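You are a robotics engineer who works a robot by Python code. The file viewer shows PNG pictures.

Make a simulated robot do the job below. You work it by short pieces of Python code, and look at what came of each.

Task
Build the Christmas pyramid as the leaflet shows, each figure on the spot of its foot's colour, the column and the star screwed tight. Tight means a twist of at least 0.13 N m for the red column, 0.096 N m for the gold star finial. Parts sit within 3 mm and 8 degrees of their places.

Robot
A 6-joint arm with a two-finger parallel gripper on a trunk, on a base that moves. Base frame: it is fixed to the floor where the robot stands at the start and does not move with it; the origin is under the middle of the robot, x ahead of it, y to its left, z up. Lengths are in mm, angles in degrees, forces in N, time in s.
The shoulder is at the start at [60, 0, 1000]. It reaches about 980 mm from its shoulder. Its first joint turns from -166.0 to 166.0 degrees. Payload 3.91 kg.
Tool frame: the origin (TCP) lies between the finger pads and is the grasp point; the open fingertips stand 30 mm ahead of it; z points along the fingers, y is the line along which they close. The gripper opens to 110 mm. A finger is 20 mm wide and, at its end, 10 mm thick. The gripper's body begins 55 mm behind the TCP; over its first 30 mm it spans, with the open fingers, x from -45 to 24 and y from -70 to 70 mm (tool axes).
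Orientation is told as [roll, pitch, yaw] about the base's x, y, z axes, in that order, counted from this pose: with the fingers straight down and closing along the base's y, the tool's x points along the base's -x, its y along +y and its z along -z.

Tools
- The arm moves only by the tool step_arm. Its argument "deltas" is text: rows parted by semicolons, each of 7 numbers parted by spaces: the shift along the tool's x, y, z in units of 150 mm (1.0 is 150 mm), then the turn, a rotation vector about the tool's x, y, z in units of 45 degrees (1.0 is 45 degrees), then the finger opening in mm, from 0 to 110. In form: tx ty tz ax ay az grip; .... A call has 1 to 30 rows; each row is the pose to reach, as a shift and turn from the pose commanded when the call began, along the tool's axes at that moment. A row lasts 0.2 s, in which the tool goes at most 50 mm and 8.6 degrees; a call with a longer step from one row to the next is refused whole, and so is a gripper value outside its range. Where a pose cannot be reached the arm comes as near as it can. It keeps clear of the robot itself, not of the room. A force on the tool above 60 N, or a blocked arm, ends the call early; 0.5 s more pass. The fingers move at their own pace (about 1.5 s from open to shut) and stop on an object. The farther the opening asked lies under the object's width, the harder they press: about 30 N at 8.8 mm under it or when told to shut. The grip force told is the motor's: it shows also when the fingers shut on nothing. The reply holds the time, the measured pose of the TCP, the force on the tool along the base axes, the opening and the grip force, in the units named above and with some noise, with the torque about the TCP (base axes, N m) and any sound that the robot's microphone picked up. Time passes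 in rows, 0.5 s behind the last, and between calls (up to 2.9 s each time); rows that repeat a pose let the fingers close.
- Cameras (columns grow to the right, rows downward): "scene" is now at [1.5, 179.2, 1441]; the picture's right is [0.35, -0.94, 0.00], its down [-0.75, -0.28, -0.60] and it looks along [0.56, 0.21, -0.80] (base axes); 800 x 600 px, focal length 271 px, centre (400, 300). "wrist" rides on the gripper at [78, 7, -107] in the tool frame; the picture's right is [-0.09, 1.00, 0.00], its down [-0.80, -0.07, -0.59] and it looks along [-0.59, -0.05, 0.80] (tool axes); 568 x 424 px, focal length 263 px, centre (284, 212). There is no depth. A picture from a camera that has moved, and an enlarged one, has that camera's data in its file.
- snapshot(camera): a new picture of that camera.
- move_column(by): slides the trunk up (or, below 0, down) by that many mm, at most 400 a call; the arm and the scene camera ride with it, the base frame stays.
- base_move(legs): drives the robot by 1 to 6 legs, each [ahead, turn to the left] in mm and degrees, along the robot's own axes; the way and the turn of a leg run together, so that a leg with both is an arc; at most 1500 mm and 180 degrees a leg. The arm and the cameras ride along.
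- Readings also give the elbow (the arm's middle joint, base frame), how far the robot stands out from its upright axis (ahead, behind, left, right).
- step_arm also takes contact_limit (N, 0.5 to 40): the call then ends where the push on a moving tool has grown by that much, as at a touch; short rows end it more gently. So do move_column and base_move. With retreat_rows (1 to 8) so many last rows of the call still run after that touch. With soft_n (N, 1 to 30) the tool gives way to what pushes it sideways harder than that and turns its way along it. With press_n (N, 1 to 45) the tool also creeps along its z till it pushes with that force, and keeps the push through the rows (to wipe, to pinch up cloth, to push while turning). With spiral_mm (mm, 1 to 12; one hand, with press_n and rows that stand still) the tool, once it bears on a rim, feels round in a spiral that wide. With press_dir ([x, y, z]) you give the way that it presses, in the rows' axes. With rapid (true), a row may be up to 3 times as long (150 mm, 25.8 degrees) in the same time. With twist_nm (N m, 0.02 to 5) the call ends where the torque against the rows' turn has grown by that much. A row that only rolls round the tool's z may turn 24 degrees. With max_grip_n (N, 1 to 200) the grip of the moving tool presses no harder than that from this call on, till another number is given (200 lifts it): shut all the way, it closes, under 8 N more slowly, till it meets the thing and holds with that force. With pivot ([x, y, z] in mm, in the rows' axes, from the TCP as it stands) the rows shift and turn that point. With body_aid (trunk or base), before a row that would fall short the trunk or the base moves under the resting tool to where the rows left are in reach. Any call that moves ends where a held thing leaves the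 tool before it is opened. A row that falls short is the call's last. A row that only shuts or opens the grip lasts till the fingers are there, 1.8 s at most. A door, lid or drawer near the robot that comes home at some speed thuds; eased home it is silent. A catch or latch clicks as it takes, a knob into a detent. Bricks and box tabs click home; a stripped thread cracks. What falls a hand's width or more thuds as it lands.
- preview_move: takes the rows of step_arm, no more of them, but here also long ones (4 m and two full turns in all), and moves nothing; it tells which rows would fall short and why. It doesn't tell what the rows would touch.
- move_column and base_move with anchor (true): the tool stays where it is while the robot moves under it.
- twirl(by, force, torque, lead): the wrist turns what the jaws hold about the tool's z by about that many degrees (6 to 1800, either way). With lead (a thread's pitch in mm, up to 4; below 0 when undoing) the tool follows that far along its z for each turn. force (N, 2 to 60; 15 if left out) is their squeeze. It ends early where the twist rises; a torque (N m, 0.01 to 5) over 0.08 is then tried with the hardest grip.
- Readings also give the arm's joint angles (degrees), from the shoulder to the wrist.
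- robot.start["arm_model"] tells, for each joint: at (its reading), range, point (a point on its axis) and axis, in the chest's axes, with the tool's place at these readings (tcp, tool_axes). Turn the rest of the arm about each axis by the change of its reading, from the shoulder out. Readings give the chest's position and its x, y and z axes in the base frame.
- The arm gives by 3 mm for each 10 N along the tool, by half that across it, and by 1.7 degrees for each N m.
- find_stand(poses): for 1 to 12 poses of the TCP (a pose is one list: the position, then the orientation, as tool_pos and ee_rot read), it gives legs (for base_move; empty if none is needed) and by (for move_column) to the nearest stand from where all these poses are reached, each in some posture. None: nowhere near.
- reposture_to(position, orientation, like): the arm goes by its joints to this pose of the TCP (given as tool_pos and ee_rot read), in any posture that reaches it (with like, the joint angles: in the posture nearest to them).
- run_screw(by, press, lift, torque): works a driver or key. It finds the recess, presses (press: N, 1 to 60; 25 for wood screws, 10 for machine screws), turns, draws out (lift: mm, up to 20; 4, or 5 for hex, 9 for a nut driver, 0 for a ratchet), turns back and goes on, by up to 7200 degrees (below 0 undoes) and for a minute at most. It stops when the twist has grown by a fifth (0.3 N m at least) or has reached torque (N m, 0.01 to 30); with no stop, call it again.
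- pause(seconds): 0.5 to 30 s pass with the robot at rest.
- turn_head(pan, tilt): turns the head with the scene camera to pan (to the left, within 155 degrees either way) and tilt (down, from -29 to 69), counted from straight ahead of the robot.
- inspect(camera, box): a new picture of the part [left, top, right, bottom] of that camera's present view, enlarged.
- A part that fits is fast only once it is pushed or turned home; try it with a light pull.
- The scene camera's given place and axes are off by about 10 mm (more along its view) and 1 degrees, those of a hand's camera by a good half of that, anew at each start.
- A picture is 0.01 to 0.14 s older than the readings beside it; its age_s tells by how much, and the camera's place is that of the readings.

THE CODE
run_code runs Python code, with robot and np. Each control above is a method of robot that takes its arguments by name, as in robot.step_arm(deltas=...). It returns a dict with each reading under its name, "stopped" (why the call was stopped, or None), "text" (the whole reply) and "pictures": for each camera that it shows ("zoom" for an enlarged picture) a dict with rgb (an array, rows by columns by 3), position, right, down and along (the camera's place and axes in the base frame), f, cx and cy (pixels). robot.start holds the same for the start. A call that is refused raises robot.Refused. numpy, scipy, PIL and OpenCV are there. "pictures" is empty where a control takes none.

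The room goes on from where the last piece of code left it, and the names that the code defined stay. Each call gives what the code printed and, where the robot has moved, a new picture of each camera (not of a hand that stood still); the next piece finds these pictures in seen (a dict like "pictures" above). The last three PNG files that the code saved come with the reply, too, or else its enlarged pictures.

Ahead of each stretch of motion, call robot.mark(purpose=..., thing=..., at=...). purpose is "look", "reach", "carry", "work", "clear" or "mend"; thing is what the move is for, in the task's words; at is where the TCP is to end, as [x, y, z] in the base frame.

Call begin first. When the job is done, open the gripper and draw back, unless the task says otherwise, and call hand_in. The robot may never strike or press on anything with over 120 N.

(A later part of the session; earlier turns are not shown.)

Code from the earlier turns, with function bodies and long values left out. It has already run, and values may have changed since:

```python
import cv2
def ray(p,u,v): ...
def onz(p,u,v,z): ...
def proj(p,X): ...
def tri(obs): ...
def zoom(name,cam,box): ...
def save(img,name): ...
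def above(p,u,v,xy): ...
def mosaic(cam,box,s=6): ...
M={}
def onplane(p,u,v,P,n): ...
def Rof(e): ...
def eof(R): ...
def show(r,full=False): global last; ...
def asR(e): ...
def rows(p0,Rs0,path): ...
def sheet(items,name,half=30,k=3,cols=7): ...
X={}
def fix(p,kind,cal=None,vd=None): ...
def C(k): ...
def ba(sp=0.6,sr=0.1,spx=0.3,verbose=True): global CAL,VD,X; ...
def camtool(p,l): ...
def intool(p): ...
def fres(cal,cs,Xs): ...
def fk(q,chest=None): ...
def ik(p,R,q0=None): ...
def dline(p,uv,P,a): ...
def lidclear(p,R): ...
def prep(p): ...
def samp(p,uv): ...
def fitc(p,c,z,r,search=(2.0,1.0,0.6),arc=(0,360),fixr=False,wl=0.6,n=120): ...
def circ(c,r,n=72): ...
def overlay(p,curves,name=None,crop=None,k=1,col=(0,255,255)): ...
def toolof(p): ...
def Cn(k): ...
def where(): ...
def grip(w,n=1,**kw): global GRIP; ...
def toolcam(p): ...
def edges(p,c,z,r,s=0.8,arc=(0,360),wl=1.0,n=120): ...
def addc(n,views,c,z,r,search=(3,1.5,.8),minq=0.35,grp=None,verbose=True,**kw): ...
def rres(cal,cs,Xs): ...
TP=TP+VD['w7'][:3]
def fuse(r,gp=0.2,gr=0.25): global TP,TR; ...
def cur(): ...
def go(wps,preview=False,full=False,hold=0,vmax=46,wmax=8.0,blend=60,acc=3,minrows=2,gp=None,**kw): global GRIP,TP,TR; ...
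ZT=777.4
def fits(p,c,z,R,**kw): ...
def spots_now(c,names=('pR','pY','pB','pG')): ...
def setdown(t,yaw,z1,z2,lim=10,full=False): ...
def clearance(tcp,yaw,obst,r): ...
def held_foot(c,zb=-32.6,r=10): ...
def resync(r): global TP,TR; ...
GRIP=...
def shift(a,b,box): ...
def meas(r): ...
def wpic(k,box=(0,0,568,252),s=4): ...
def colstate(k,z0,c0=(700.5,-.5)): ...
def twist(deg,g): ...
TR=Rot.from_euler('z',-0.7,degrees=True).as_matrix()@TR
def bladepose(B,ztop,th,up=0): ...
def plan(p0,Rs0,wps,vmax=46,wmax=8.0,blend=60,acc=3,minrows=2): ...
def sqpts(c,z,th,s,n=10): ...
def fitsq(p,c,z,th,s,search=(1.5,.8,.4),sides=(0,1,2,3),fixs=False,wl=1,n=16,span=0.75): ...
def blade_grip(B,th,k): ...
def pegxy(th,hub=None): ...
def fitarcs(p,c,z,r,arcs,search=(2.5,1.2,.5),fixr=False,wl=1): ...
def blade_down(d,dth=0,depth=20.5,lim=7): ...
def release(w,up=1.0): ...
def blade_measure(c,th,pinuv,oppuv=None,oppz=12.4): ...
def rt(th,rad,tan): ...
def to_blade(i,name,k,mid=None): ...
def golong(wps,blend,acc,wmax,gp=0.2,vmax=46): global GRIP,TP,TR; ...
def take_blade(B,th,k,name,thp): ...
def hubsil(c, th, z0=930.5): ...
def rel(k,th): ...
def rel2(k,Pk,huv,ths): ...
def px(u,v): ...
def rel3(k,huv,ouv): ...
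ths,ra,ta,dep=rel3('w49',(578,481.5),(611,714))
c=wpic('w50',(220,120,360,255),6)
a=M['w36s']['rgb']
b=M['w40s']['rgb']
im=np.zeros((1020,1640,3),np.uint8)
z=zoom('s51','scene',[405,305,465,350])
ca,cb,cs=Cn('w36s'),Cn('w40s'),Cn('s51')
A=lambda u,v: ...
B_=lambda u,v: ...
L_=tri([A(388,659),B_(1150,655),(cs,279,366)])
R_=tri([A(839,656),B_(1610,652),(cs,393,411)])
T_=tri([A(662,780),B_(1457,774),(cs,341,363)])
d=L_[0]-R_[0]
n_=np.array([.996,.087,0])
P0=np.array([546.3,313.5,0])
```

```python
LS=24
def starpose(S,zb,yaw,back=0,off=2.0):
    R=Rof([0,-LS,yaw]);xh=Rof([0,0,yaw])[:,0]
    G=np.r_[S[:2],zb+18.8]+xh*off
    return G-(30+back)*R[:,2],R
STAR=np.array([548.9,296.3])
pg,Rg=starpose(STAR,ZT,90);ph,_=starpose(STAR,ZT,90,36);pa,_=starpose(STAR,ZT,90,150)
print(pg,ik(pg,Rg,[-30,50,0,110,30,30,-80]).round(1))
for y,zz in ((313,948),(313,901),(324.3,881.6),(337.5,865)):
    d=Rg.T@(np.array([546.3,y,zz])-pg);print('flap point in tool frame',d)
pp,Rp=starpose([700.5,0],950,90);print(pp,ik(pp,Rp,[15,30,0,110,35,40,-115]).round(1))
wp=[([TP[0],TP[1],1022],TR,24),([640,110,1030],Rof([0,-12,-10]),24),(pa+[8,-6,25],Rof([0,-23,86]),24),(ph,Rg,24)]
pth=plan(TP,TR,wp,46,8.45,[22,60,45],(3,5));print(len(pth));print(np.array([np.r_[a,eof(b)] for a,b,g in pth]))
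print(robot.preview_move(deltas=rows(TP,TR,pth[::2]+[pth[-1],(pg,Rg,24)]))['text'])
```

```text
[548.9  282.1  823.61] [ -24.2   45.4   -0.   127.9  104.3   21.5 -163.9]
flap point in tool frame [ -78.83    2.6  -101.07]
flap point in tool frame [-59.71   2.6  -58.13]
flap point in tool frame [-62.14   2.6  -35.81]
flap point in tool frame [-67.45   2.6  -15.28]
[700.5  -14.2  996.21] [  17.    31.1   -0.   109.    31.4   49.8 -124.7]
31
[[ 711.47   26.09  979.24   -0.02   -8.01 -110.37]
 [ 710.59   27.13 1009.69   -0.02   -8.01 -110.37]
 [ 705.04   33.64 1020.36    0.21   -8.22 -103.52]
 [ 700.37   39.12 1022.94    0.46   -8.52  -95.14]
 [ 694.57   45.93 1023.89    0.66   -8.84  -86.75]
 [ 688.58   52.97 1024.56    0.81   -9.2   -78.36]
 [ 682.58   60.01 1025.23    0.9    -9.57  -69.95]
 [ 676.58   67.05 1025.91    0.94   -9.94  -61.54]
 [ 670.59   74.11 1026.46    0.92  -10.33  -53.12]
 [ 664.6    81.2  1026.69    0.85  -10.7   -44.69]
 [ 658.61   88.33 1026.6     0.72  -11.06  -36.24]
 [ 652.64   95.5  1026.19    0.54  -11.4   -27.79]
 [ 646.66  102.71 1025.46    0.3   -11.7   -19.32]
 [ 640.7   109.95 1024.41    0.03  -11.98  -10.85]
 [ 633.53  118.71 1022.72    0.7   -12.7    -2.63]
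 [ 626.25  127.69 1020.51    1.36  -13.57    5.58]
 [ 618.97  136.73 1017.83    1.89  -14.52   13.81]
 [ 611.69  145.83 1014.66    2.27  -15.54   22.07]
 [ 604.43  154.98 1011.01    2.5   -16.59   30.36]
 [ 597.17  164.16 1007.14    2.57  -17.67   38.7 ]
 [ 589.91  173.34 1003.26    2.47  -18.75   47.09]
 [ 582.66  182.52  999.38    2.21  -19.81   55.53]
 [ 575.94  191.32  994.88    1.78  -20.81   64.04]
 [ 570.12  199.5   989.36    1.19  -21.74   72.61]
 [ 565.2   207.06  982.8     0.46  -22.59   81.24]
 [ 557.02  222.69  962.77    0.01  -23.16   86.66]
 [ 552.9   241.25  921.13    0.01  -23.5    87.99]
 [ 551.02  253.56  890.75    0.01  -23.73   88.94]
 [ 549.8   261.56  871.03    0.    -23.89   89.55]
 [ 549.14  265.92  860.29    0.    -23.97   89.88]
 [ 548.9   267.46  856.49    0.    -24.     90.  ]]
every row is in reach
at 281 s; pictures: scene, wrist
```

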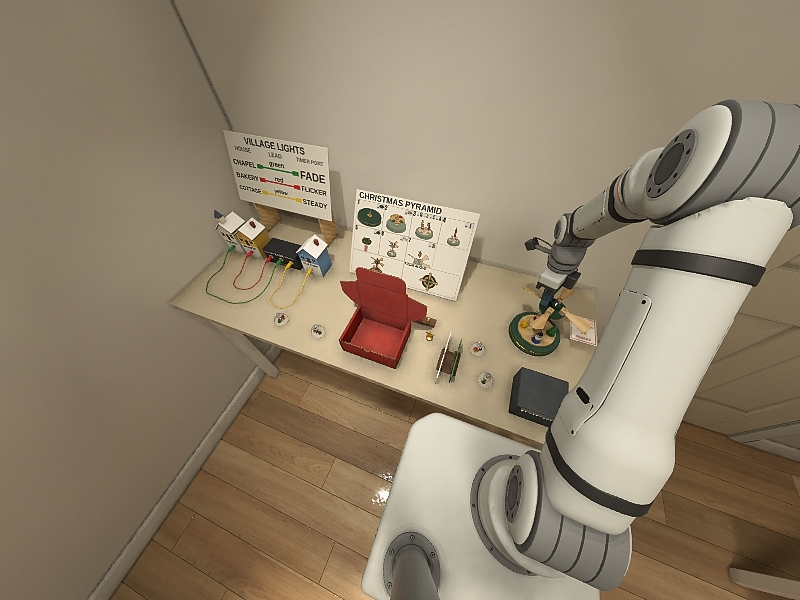

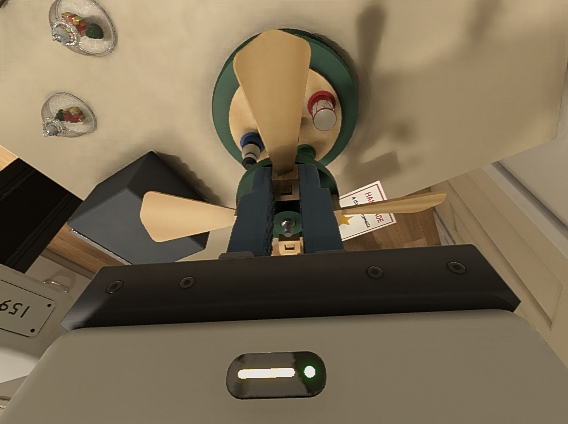

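```python
robot.mark(purpose='clear',thing='fourth blade',at=list(TP+[0,0,45]))
release(24,0.2)
wp=[([TP[0],TP[1],1022],TR,24),([640,110,1030],Rof([0,-12,-10]),24),(pa+[8,-6,25],Rof([0,-22,80]),24),(ph,Rg,24)]
pth=plan(TP,TR,wp,46,8.52,[22,60,45],(3,5));print(len(pth))
q=np.array(last['joint angles'],float);Q=[]
for a,b,g in pth: q=ik(a,b,q);Q.append(q)
print(np.round(Q[-10:],0))
robot.mark(purpose='reach',thing='gold star finial',at=list(pg))
r=go(wp,blend=[22,60,45],acc=(3,5),wmax=8.52,gp=0.3) if len(pth)<=30 else golong(wp,blend=[22,60,45],acc=(3,5),wmax=8.52,gp=0.3)
print(last['joint angles'])
c=wpic('w52',(220,110,360,230),6);save(cv2.resize(c['rgb'],None,fx=1.5,fy=1.5),'a.png')
z=zoom('s52','scene',[395,275,495,360]);M['s52']=z;save(z['rgb'],'b.png')
```

```text
t 282.2 pos [710.8, 26.5, 965.5] rot [0.1, -8.0, -110.4] F [-0.4, 0.6, -0.1] T [0.0, -0.02, -0.01] w 24.6 gf 0.1 stopped None
   track [711.47  26.09 964.15] [  -0.02   -8.01 -110.37] innov [-0.38  0.61  1.45] [-0.01  0.01  0.01]
31
[[ -14.   15.    0.  135.   39.   18.  -69.]
 [ -15.   16.   -0.  135.   45.   20.  -82.]
 [ -15.   17.    0.  135.   50.   21.  -94.]
 [ -15.   19.    0.  135.   53.   23. -105.]
 [ -17.   22.   -0.  135.   61.   22. -117.]
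 [ -19.   29.   -0.  134.   76.   21. -133.]
 [ -21.   34.   -0.  132.   86.   21. -145.]
 [ -22.   38.    0.  131.   91.   21. -151.]
 [ -22.   39.   -0.  131.   94.   21. -155.]
 [ -22.   40.   -0.  130.   95.   21. -156.]]
t 285.7 pos [634.8, 117.1, 1024.6] rot [0.2, -12.5, -5.4] F [0.1, -0.7, 0.0] T [0.01, 0.01, 0.0] w 24.6 gf 0.0 stopped None
t 289.2 pos [549.3, 267.8, 855.5] rot [0.0, -23.7, 89.5] F [-0.5, 1.2, -0.2] T [0.01, 0.02, 0.01] w 24.6 gf 0.2 stopped None
   track [549.3  267.52 855.94] [  0.   -23.92  89.9 ] innov [ 1.34  0.21 -1.86] [-0.3   0.01 -0.4 ]
[-22.4, 39.9, 0.0, 130.3, 94.7, 21.0, -155.2]
at 289 s; pictures: scene, wrist, a.png, b.png
```

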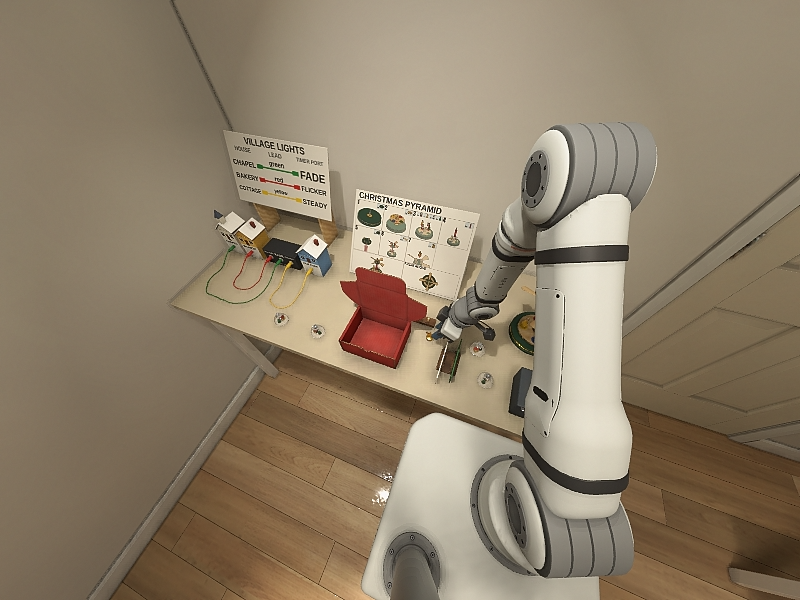

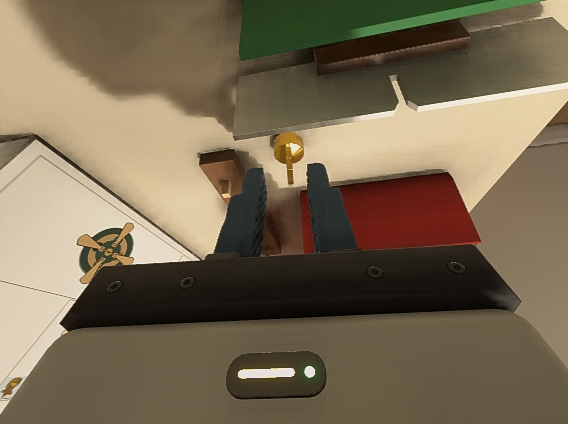

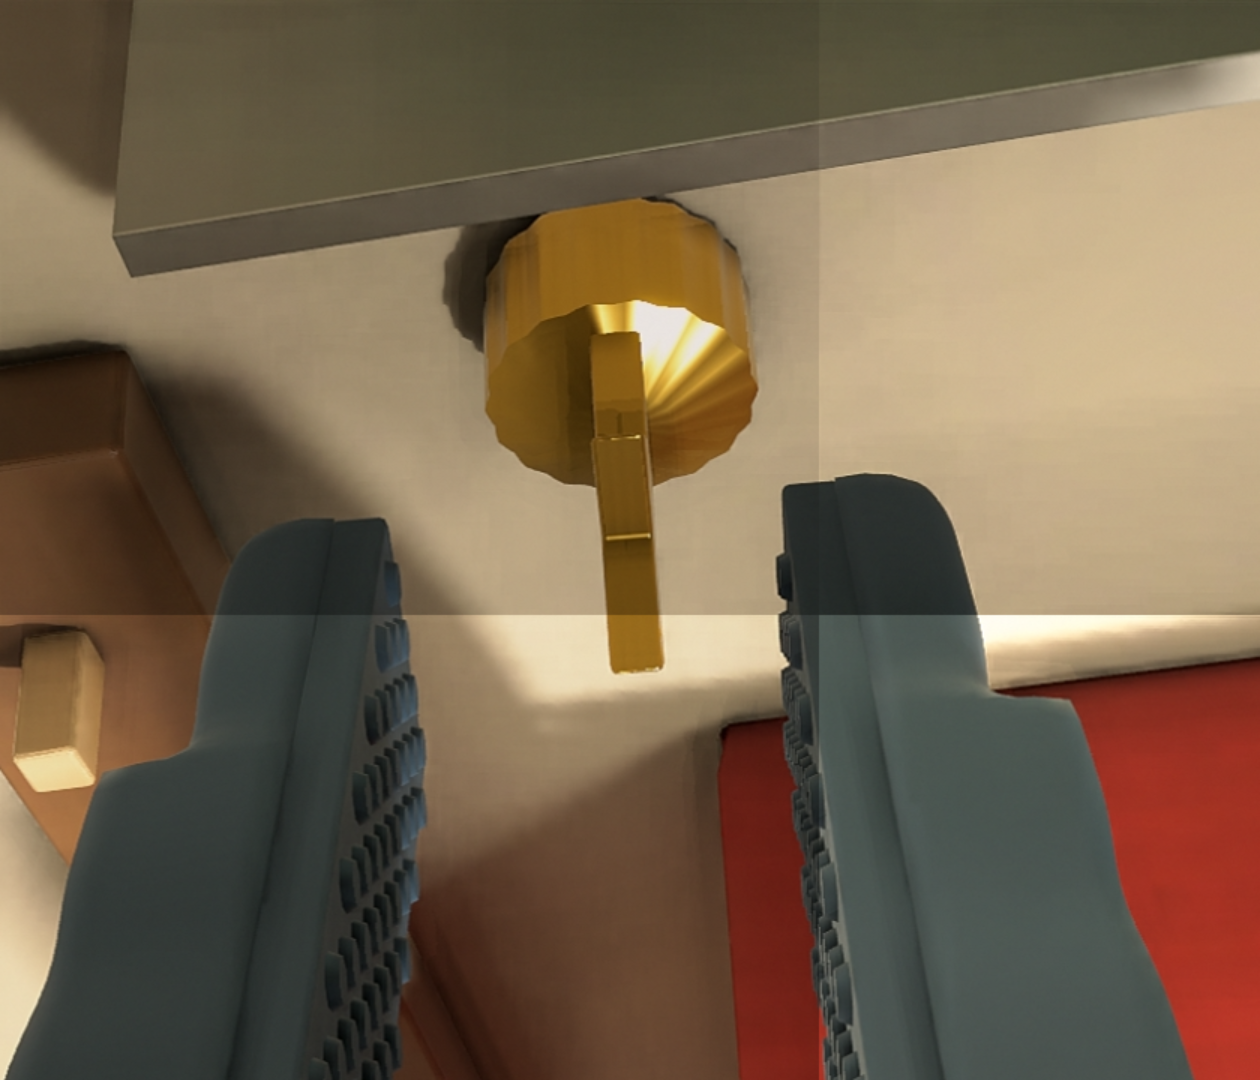

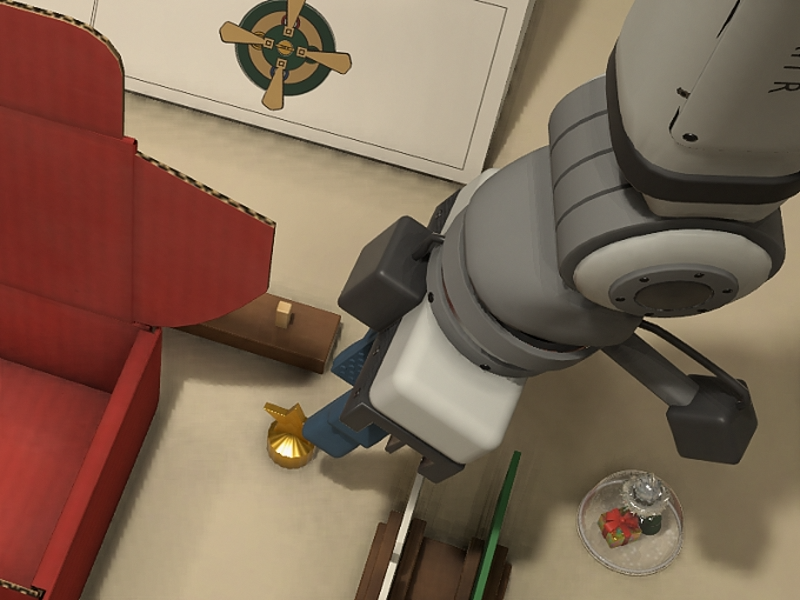

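```python
k=1.5
print('tip',onz(c,637/k,669/k,816.1),'near arm',onz(c,618/k,438/k,805.3),'root',onz(c,629/k,537/k,805.3),'leg',onz(c,616/k,334/k,790.5))
for zz in (788.5,789.5,790.5):
    print(zz,fitarcs(c,[547.5,297],zz,10.8,[(-75,60),(120,255)],search=(3,1.5,.7),wl=1))
print('foot',fitarcs(c,[547.5,297],ZT,10.8,[(-155,-110),(-55,-25)],search=(3,1.5,.7),wl=.3,fixr=True))
print('card corner',onz(c,131/k,276/k,829.5),X['wc'])
cs=Cn('s52');print('dark box corners',[tuple(np.round(TR.T@(onplane(cs,*uv,TP-45*TR[:,0],TR[:,0])-TP),1)) for uv in ((338,300),(405,217))])
```

```text
tip [547.32 299.91 816.1 ] near arm [547.36 285.88 805.3 ] root [547.32 297.4  805.3 ] leg [547.28 290.65 790.5 ]
788.5 (array([547.5 , 300.44, 788.5 ]), np.float64(11.12), 0.85)
789.5 (array([547.46, 299.33, 789.5 ]), np.float64(11.03), 0.86)
790.5 (array([547.42, 298.22, 790.5 ]), np.float64(10.95), 0.86)
foot (array([547.42, 299.82, 777.4 ]), 10.8, 0.86)
card corner [571.2 242.4 829.5] [572.72 237.14 829.54]
dark box corners [(np.float64(-45.0), np.float64(18.1), np.float64(-68.6)), (np.float64(-45.0), np.float64(-6.6), np.float64(-103.4))]
at 289 s; pictures: none, as the robot has not moved
```

```python
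pg,Rg=starpose([547.4,297.0],ZT+1.5,90)
r=go([(pg-24*Rg[:,2],Rg,20),(pg,Rg,16)],vmax=5,acc=(1,2),blend=4,contact_limit=4)
c=wpic('w53',(220,130,360,250),6);save(cv2.resize(c['rgb'],None,fx=1.5,fy=1.5),'a.png')
z=zoom('s53','scene',[405,295,475,355]);M['s53']=z;save(z['rgb'],'b.png')
print(fitarcs(c,[547.4,298],789.5,11,[(-150,-105),(-75,-30),(50,78),(102,130)],search=(3,1.5,.7),wl=1))
```

```text
t 291.2 pos [548.4, 283.1, 826.5] rot [0.3, -24.2, 89.9] F [-0.6, 0.4, -0.2] T [-0.03, -0.02, 0.04] w 16.9 gf 0.1 stopped None
   track [547.4  282.8  825.11] [  0.06 -24.01  90.02] innov [0.95 0.25 0.95] [0.04 0.21 0.18]
(array([547.66, 295.02, 789.5 ]), np.float64(10.74), 0.83)
at 291 s; pictures: scene, wrist, a.png, b.png
```

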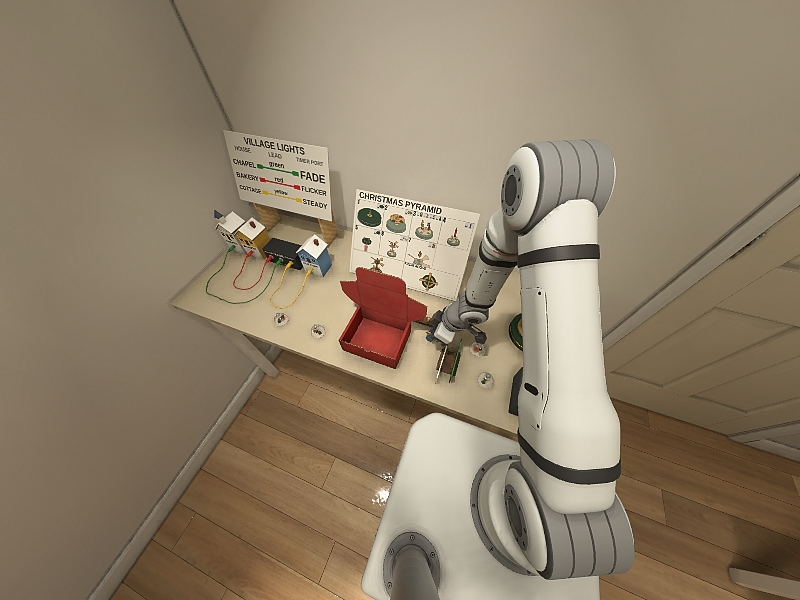

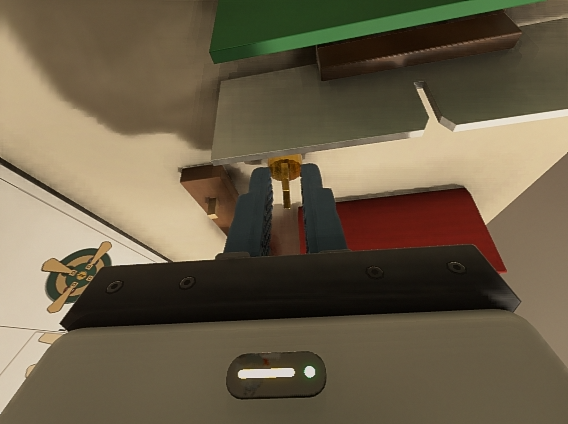

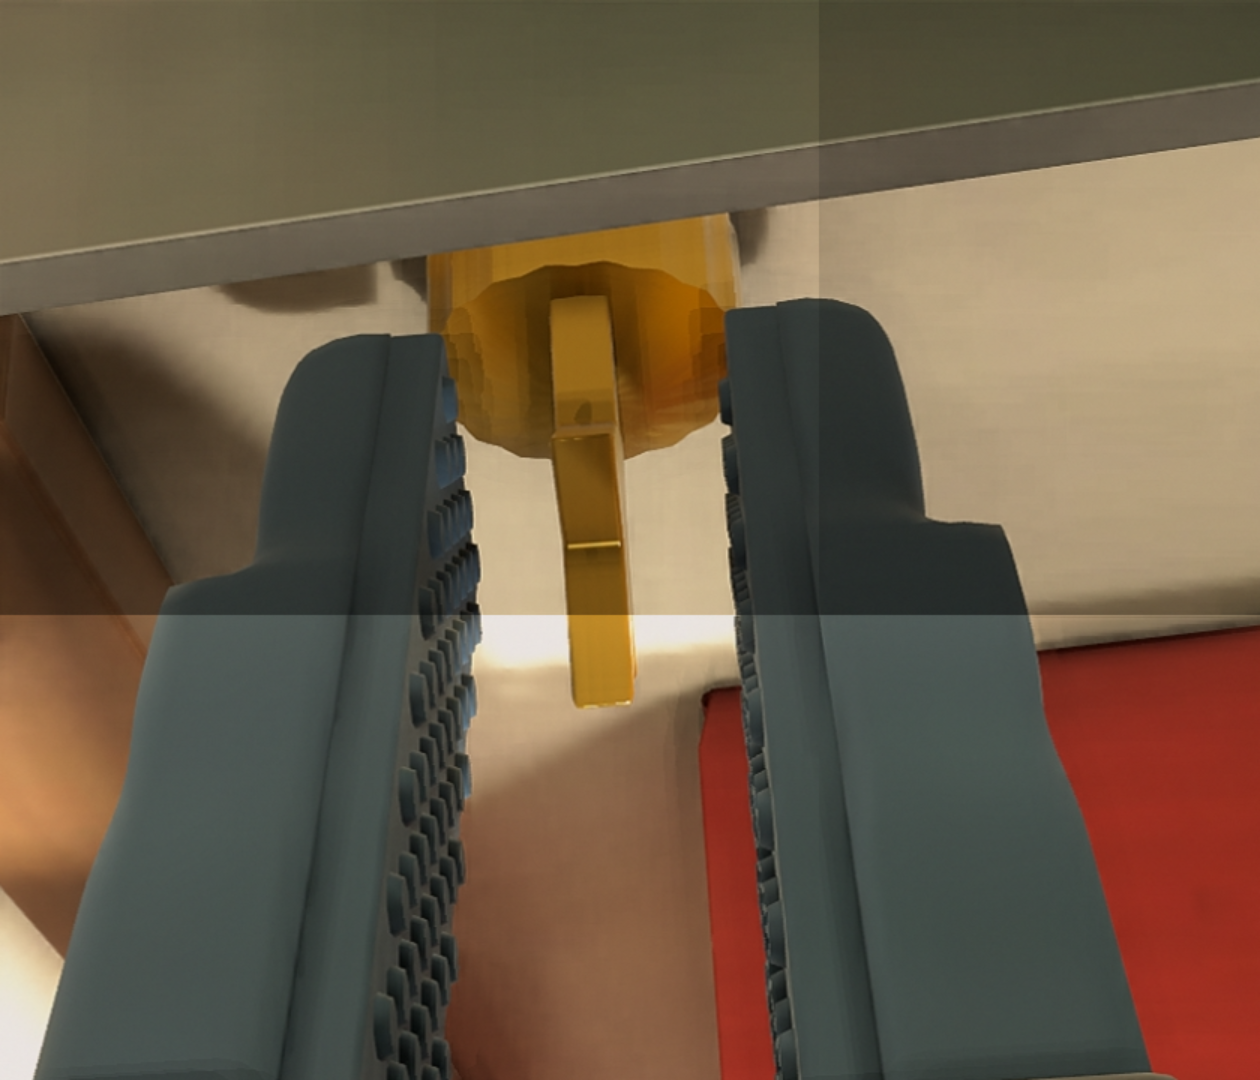

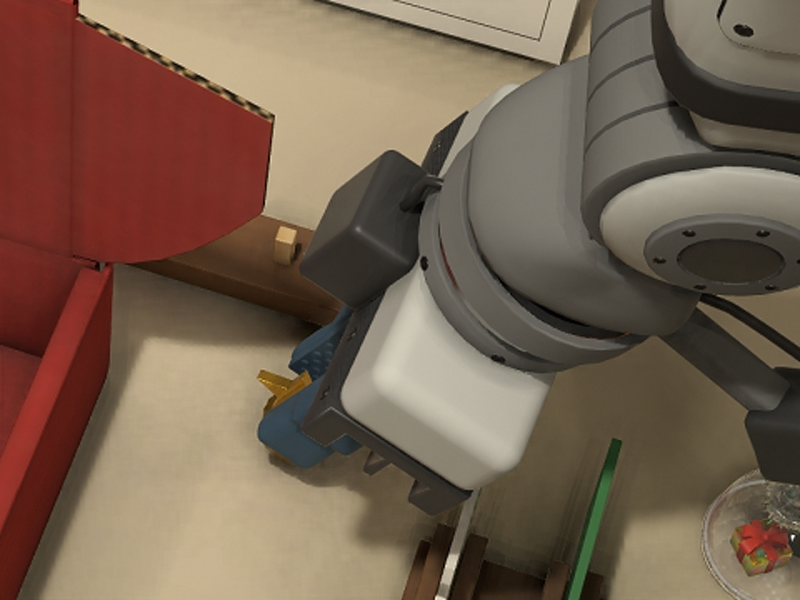

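```python
import inspect as _i
print(TP, eof(TR), GRIP)
p=robot.snapshot(camera='wrist')
from PIL import Image
Image.fromarray(p['pictures']['wrist']['rgb']).save('w0.png')
```

```text
[547.4  282.8  825.11] [  0.06 -24.01  90.02] 16.0
at 291 s; pictures: w0.png
```

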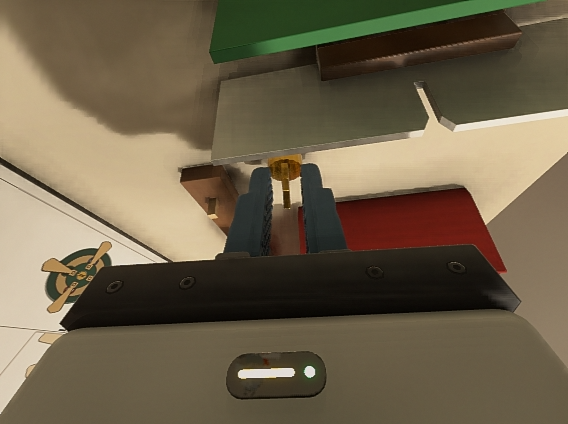

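```python
za=zoom('sg0','wrist',[240,140,336,220])
robot.mark(purpose='reach',thing='gold star finial',at=[float(x) for x in TP])
r=grip(0)
print(r['text'])
zb=zoom('sg1','wrist',[240,140,336,220])
Image.fromarray(np.hstack([za['rgb'],zb['rgb']])).save('sg.png')
```

```text
t 292.0 pos [548.4, 283.1, 826.3] rot [0.3, -24.2, 89.9] F [0.1, 0.5, 0.0] T [0.03, 0.01, -0.03] w 2.8 gf 29.9 stopped None
time_s: 292.0
tool_pos: [548.4, 283.1, 826.3]
ee_rot: [0.3, -24.2, 89.9]
contact_force: [0.1, 0.5, 0.0]
mean force: [-0.39, 0.15, -0.33]
torque: [0.03, 0.01, -0.03]
gripper_width: 2.8
grip_force: 29.9
joint angles: [-24.4, 44.9, 0.0, 128.1, 103.1, 21.6, -162.5]
elbow: [476.4, 159.7, 1375.3]
joints allow a turn about the tool's z of: [330.0, -10.0]
trunk travel left (down, up): [-545.0, 65.0]
robot x, y, heading: [145.6, 1.9, 4.8]
stands out: [479.0, 260.0, 268.0, 263.0]
chest position: [146.8, 3.1, 1119.7]
chest axes: [[0.9963, 0.0859, -0.0001], [-0.0859, 0.9963, -0.0001], [0.0001, 0.0001, 1.0]]
head pan, tilt: [20.5, 53.0]
at 292 s; pictures: scene, wrist, sg.png
```

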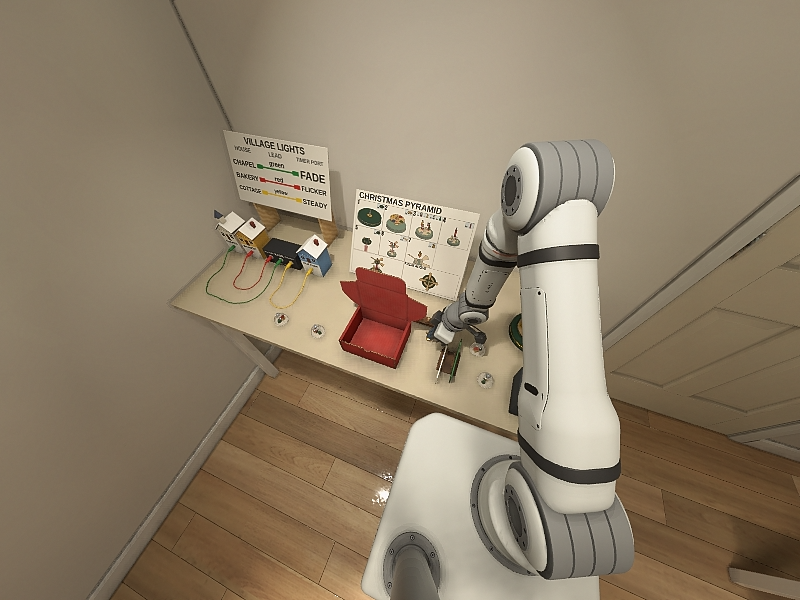

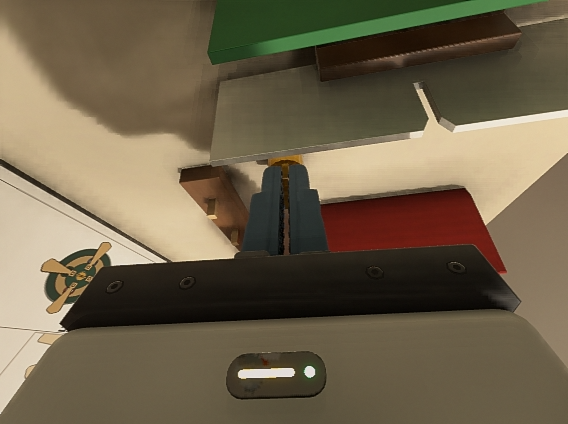

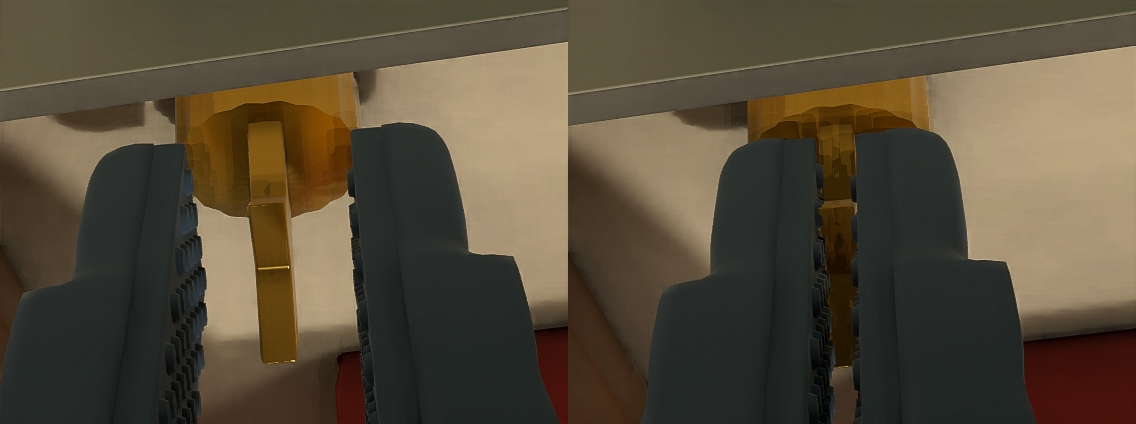

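```python
OFFS=np.array([0.3,13.7,-48.9])
TP=TP+[0.3,0.1,1.0]
Rl=TR.copy()
hov=np.array([700.5,0,964.0])-OFFS
p1=TP-150*Rl[:,2]
wps=[(p1,Rl),(np.array([590,150,1050.]),Rl),(hov+[0,0,38],Rl),(hov,Rl)]
path=go(wps,preview=True,blend=[50,70,25],acc=(4,6))
for p,R,g in path: print(np.round(p,1),np.round(p+OFFS,1),g)
```

```text
16 rows every row is in reach
[547.7 278.5 835.9] [548.  292.2 787. ] 0.0
[547.7 269.8 855.4] [548.  283.5 806.5] 0.0
[547.8 256.8 884.8] [548.1 270.5 835.9] 0.0
[547.9 239.3 923.9] [548.2 253.  875. ] 0.0
[552.4 219.1 961.3] [552.7 232.8 912.4] 0.0
[563.4 195.4 995.1] [563.7 209.1 946.2] 0.0
[ 579.5  168.4 1024.1] [579.8 182.1 975.2] 0.0
[ 600.   136.  1042.8] [600.3 149.7 993.9] 0.0
[ 623.1  100.8 1050. ] [ 623.4  114.5 1001.1] 0.0
[ 647.    65.3 1050.5] [ 647.3   79.  1001.6] 0.0
[ 670.9   29.8 1050.7] [ 671.2   43.5 1001.8] 0.0
[ 689.1    2.7 1050.6] [ 689.4   16.4 1001.7] 0.0
[ 699.6  -12.8 1039.1] [699.9   0.9 990.2] 0.0
[ 700.2  -13.7 1024.1] [700.5   0.  975.2] 0.0
[ 700.2  -13.7 1015.8] [700.5   0.  966.9] 0.0
[ 700.2  -13.7 1012.9] [700.5   0.  964. ] 0.0
at 292 s; pictures: scene, wrist
```

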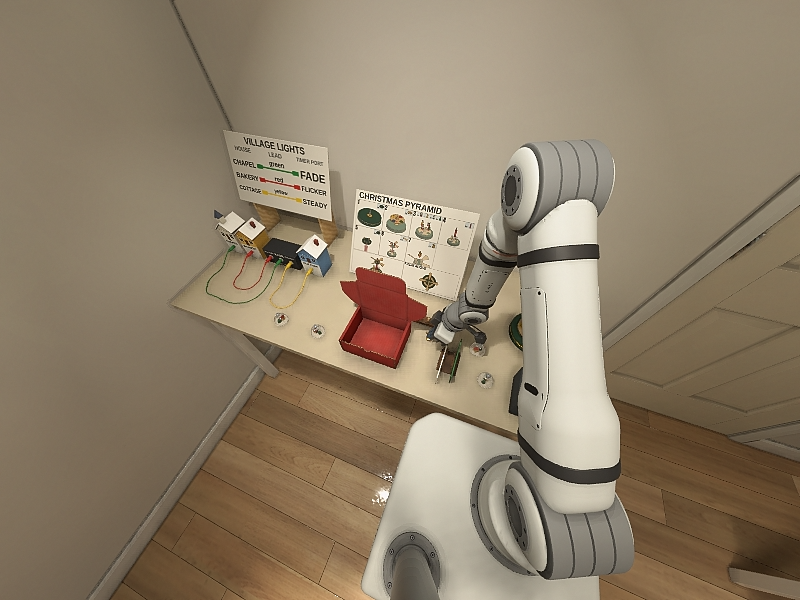

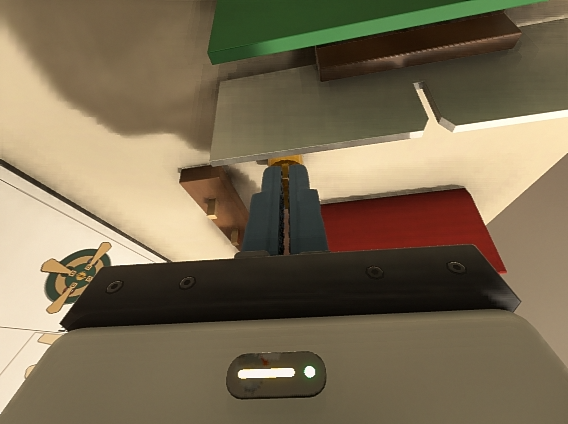

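```python
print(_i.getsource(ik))
q=np.array(last['joint_angles'] if 'joint_angles' in last else last['joints'],float)
for p,R,g in path:
    o=ik(p,R,q)
    q=o[0] if isinstance(o,tuple) else o
    print(np.round(q,1))
```

```text
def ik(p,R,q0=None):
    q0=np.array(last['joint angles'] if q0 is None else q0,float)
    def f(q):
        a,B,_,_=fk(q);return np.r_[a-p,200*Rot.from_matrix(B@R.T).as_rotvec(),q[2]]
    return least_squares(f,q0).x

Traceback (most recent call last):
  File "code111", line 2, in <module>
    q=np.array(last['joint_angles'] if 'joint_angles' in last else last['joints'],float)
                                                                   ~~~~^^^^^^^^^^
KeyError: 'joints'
at 292 s; pictures: none, as the robot has not moved
```

```python
q=np.array(last['joint angles'],float)
for p,R,g in path:
    q=ik(p,R,q)
    print(np.round(q,1))
for yaw in (90,45,0,-45,-90):
    q=ik(np.array([700.5,0,1002.]),Rof([0,0,yaw]),q);print(yaw,np.round(q,1))
```

```text
[ -23.8   43.4    0.   128.9  101.1   21.4 -161. ]
[ -22.6   40.1    0.   130.4   95.3   21.3 -156. ]
[ -20.9   35.2    0.   132.2   85.7   21.6 -147.5]
[ -18.5   28.7    0.   133.9   72.1   23.1 -135.3]
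[ -15.3   22.7   -0.   134.3   59.1   26.5 -124.3]
[ -11.3   18.1    0.   133.    48.8   31.3 -116.7]
[  -6.7   15.2   -0.   130.5   41.7   36.8 -112.9]
[  -1.5   14.6   -0.   127.2   37.4   41.8 -112.6]
[   3.7   16.1    0.   123.3   34.7   45.7 -114.5]
[   8.4   18.8    0.   118.9   32.7   48.8 -116.7]
[  12.5   21.9    0.   114.    30.8   51.9 -118.6]
[  15.4   24.4   -0.   109.8   29.5   54.3 -119.7]
[  16.9   26.9    0.   107.8   29.3   54.4 -121.2]
[  17.    28.3    0.   108.2   29.9   52.8 -122.4]
[  17.    29.1   -0.   108.5   30.4   51.9 -123. ]
[  17.    29.4   -0.   108.6   30.5   51.6 -123.3]
90 [  5.9  27.6  -0.  110.5   0.   41.9 -91. ]
45 [  5.9  27.6   0.  110.5   0.   41.9 -46. ]
0 [  5.9  27.6   0.  110.5   0.   41.9  -1. ]
-45 [  5.9  27.6   0.  110.5   0.   41.9  44. ]
-90 [  5.9  27.6  -0.  110.5   0.   41.9  89.1]
at 292 s; pictures: none, as the robot has not moved
```

```python
robot.mark(purpose='carry',thing='gold star finial',at=[700.2,-13.7,1000.0])
r=go(wps,blend=[50,70,25],acc=(4,7),vmax=40,gp=0.2)
print(TP)
c=wpic('st1',(184,100,384,250),5)
Image.fromarray(M['st1']['rgb']).save('st1.png')
```

```text
t 296.0 pos [699.9, -14.2, 1014.4] rot [0.1, -23.8, 90.0] F [-0.1, -0.7, -1.2] T [-0.02, 0.02, -0.06] w 2.8 gf 29.5 stopped None
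   track [ 700.15  -13.7  1013.05] [  0.06 -24.01  90.04] innov [-0.23  0.01  0.77] [-0.02 -0.01  0.06]
[ 700.15  -13.7  1013.05]
at 296 s; pictures: scene, wrist, st1.png
```

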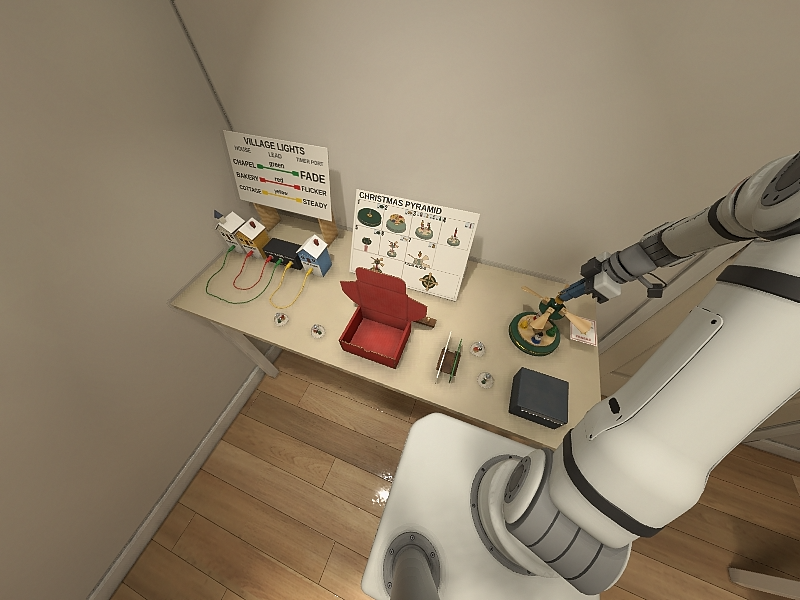

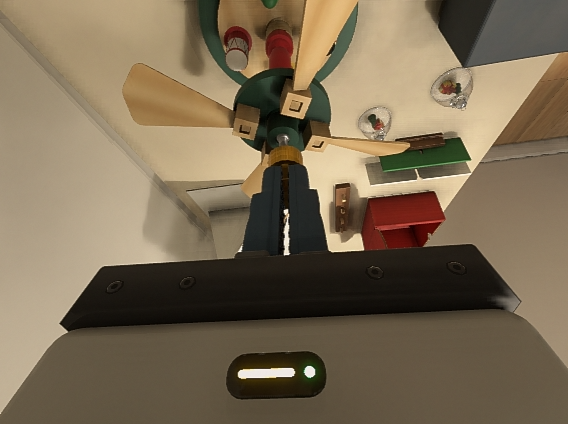

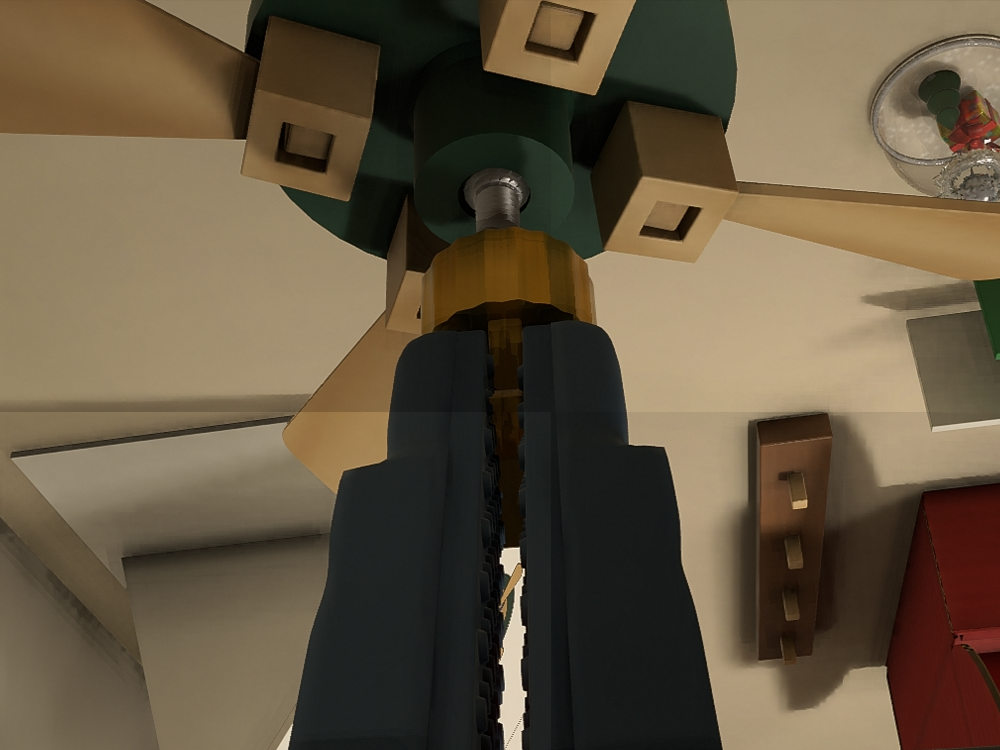

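```python
c=wpic('st2',(248,110,320,180),14)
Image.fromarray(M['st2']['rgb']).save('st2.png')
z=zoom('sts','scene',[530,275,590,320]);M['sts']=z
Image.fromarray(z['rgb']).save('sts.png')
print(z['rgb'].shape)
```

```text
(600, 800, 3)
at 296 s; pictures: st2.png, sts.png
```

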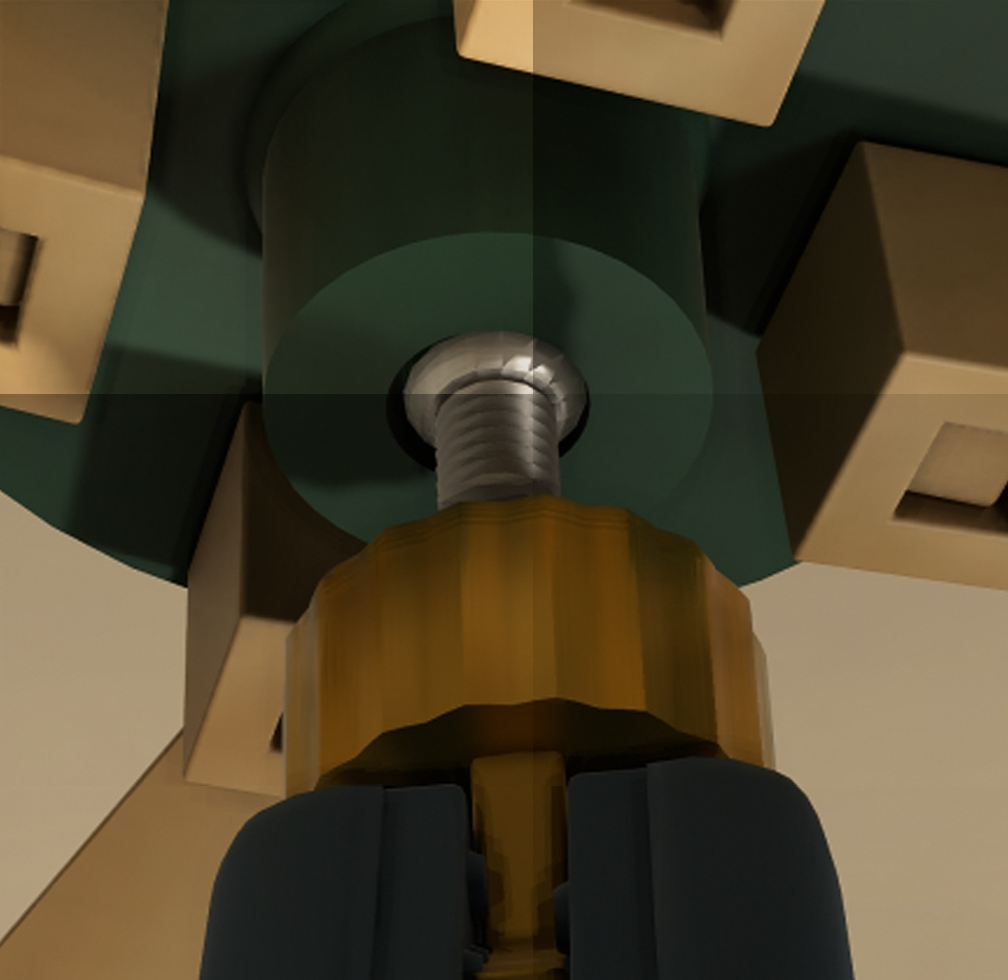

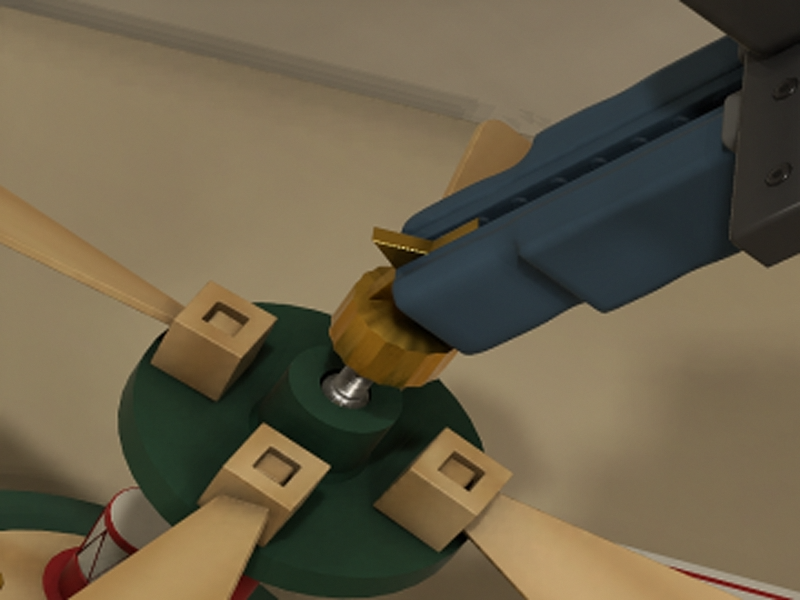

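```python
def az(c,u,v):
    o,d=ray(c,u,v);return np.arctan2(d[1],d[0])
cw=Cn('st2') if False else None
# wrist key must map to wrist calibration
M['wst2']=M['st2'];cw=Cn('wst2');cs=Cn('sts')
print(cw['position'],cs['position'])
def cyl(c,L,Rr,name,r=None):
    a=np.mean([az(c,*p) for p in L]);b=np.mean([az(c,*p) for p in Rr]);m=(a+b)/2;h=abs(a-b)/2
    o=np.array(c['position'])[:2]
    if r: print(name,'az',np.degrees(m).round(3),'dist',r/np.sin(h),'->',o+r/np.sin(h)*np.array([np.cos(m),np.sin(m)]))
    return o,m,h
A=cyl(cw,[(436,420),(437,460),(438,495)],[(559,410),(560,450),(560,485)],'stud',2.95)
B=cyl(cw,[(286,650),(286,720),(286,785)],[(767,660),(771,710),(775,760)],'cap',10.9)
C=cyl(cw,[(263,200),(263,300),(263,400)],[(702,230),(708,310),(713,380)],'boss',10.9)
print(fitc(cw,onz(cw,488,400,947.2),947.2,10.9,arc=(170,370)))
z=zoom('sts2','scene',[548,290,570,310]);M['sts2']=z
save(z['rgb'],'sts2.png');print(z['rgb'].shape)
```

```text
[ 693.71 -128.88 1079.27] [ 135.02  188.48 1555.16]
stud az 86.864 dist 130.08786435708726 -> [700.83   1.01]
cap az 87.244 dist 128.1979633959192 -> [699.88  -0.83]
boss az 86.702 dist 129.8744072500208 -> [701.19   0.77]
(array([701.29,   1.89, 947.2 ]), np.float64(10.973047587620346), 1.0)
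(600, 800, 3)
at 296 s; pictures: sts2.png
```

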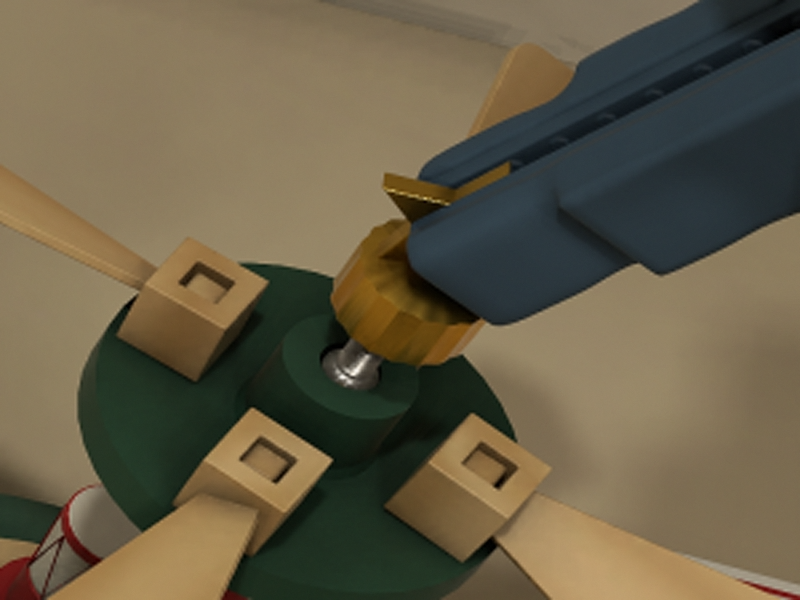

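```python
cs=Cn('sts2')
# resample scene zoom into (azimuth offset, height) coordinates on a vertical plane through the pyramid's axis
o=np.array(cs['position']);ax=np.array([700.8,0.8]);d=(ax-o[:2]);d/=np.linalg.norm(d);lat=np.array([-d[1],d[0]])
def rect(c,ax,k=20,w=20,z0=925,z1=1000):
    o=np.array(c['position']);d=(ax-o[:2]);d/=np.linalg.norm(d);lat=np.array([-d[1],d[0]])
    s=np.arange(w,-w,-1/k);zz=np.arange(z1,z0,-1/k)
    P=np.zeros((len(zz),len(s),3));P[...,:2]=ax+s[None,:,None]*lat;P[...,2]=zz[:,None]
    uv=proj(c,P).astype(np.float32)-0.5
    im=cv2.remap(c['rgb'],uv[...,0],uv[...,1],cv2.INTER_CUBIC)
    return im,lat
im,lat=rect(cs,ax,k=15,w=25,z0=925,z1=995)
im2,lat2=rect(cw,ax,k=15,w=25,z0=925,z1=995)
print(lat,lat2)
save(np.hstack([im,im2]),'rect.png')
```

```text
[0.31 0.95] [-1.    0.05]
at 296 s; pictures: rect.png
```

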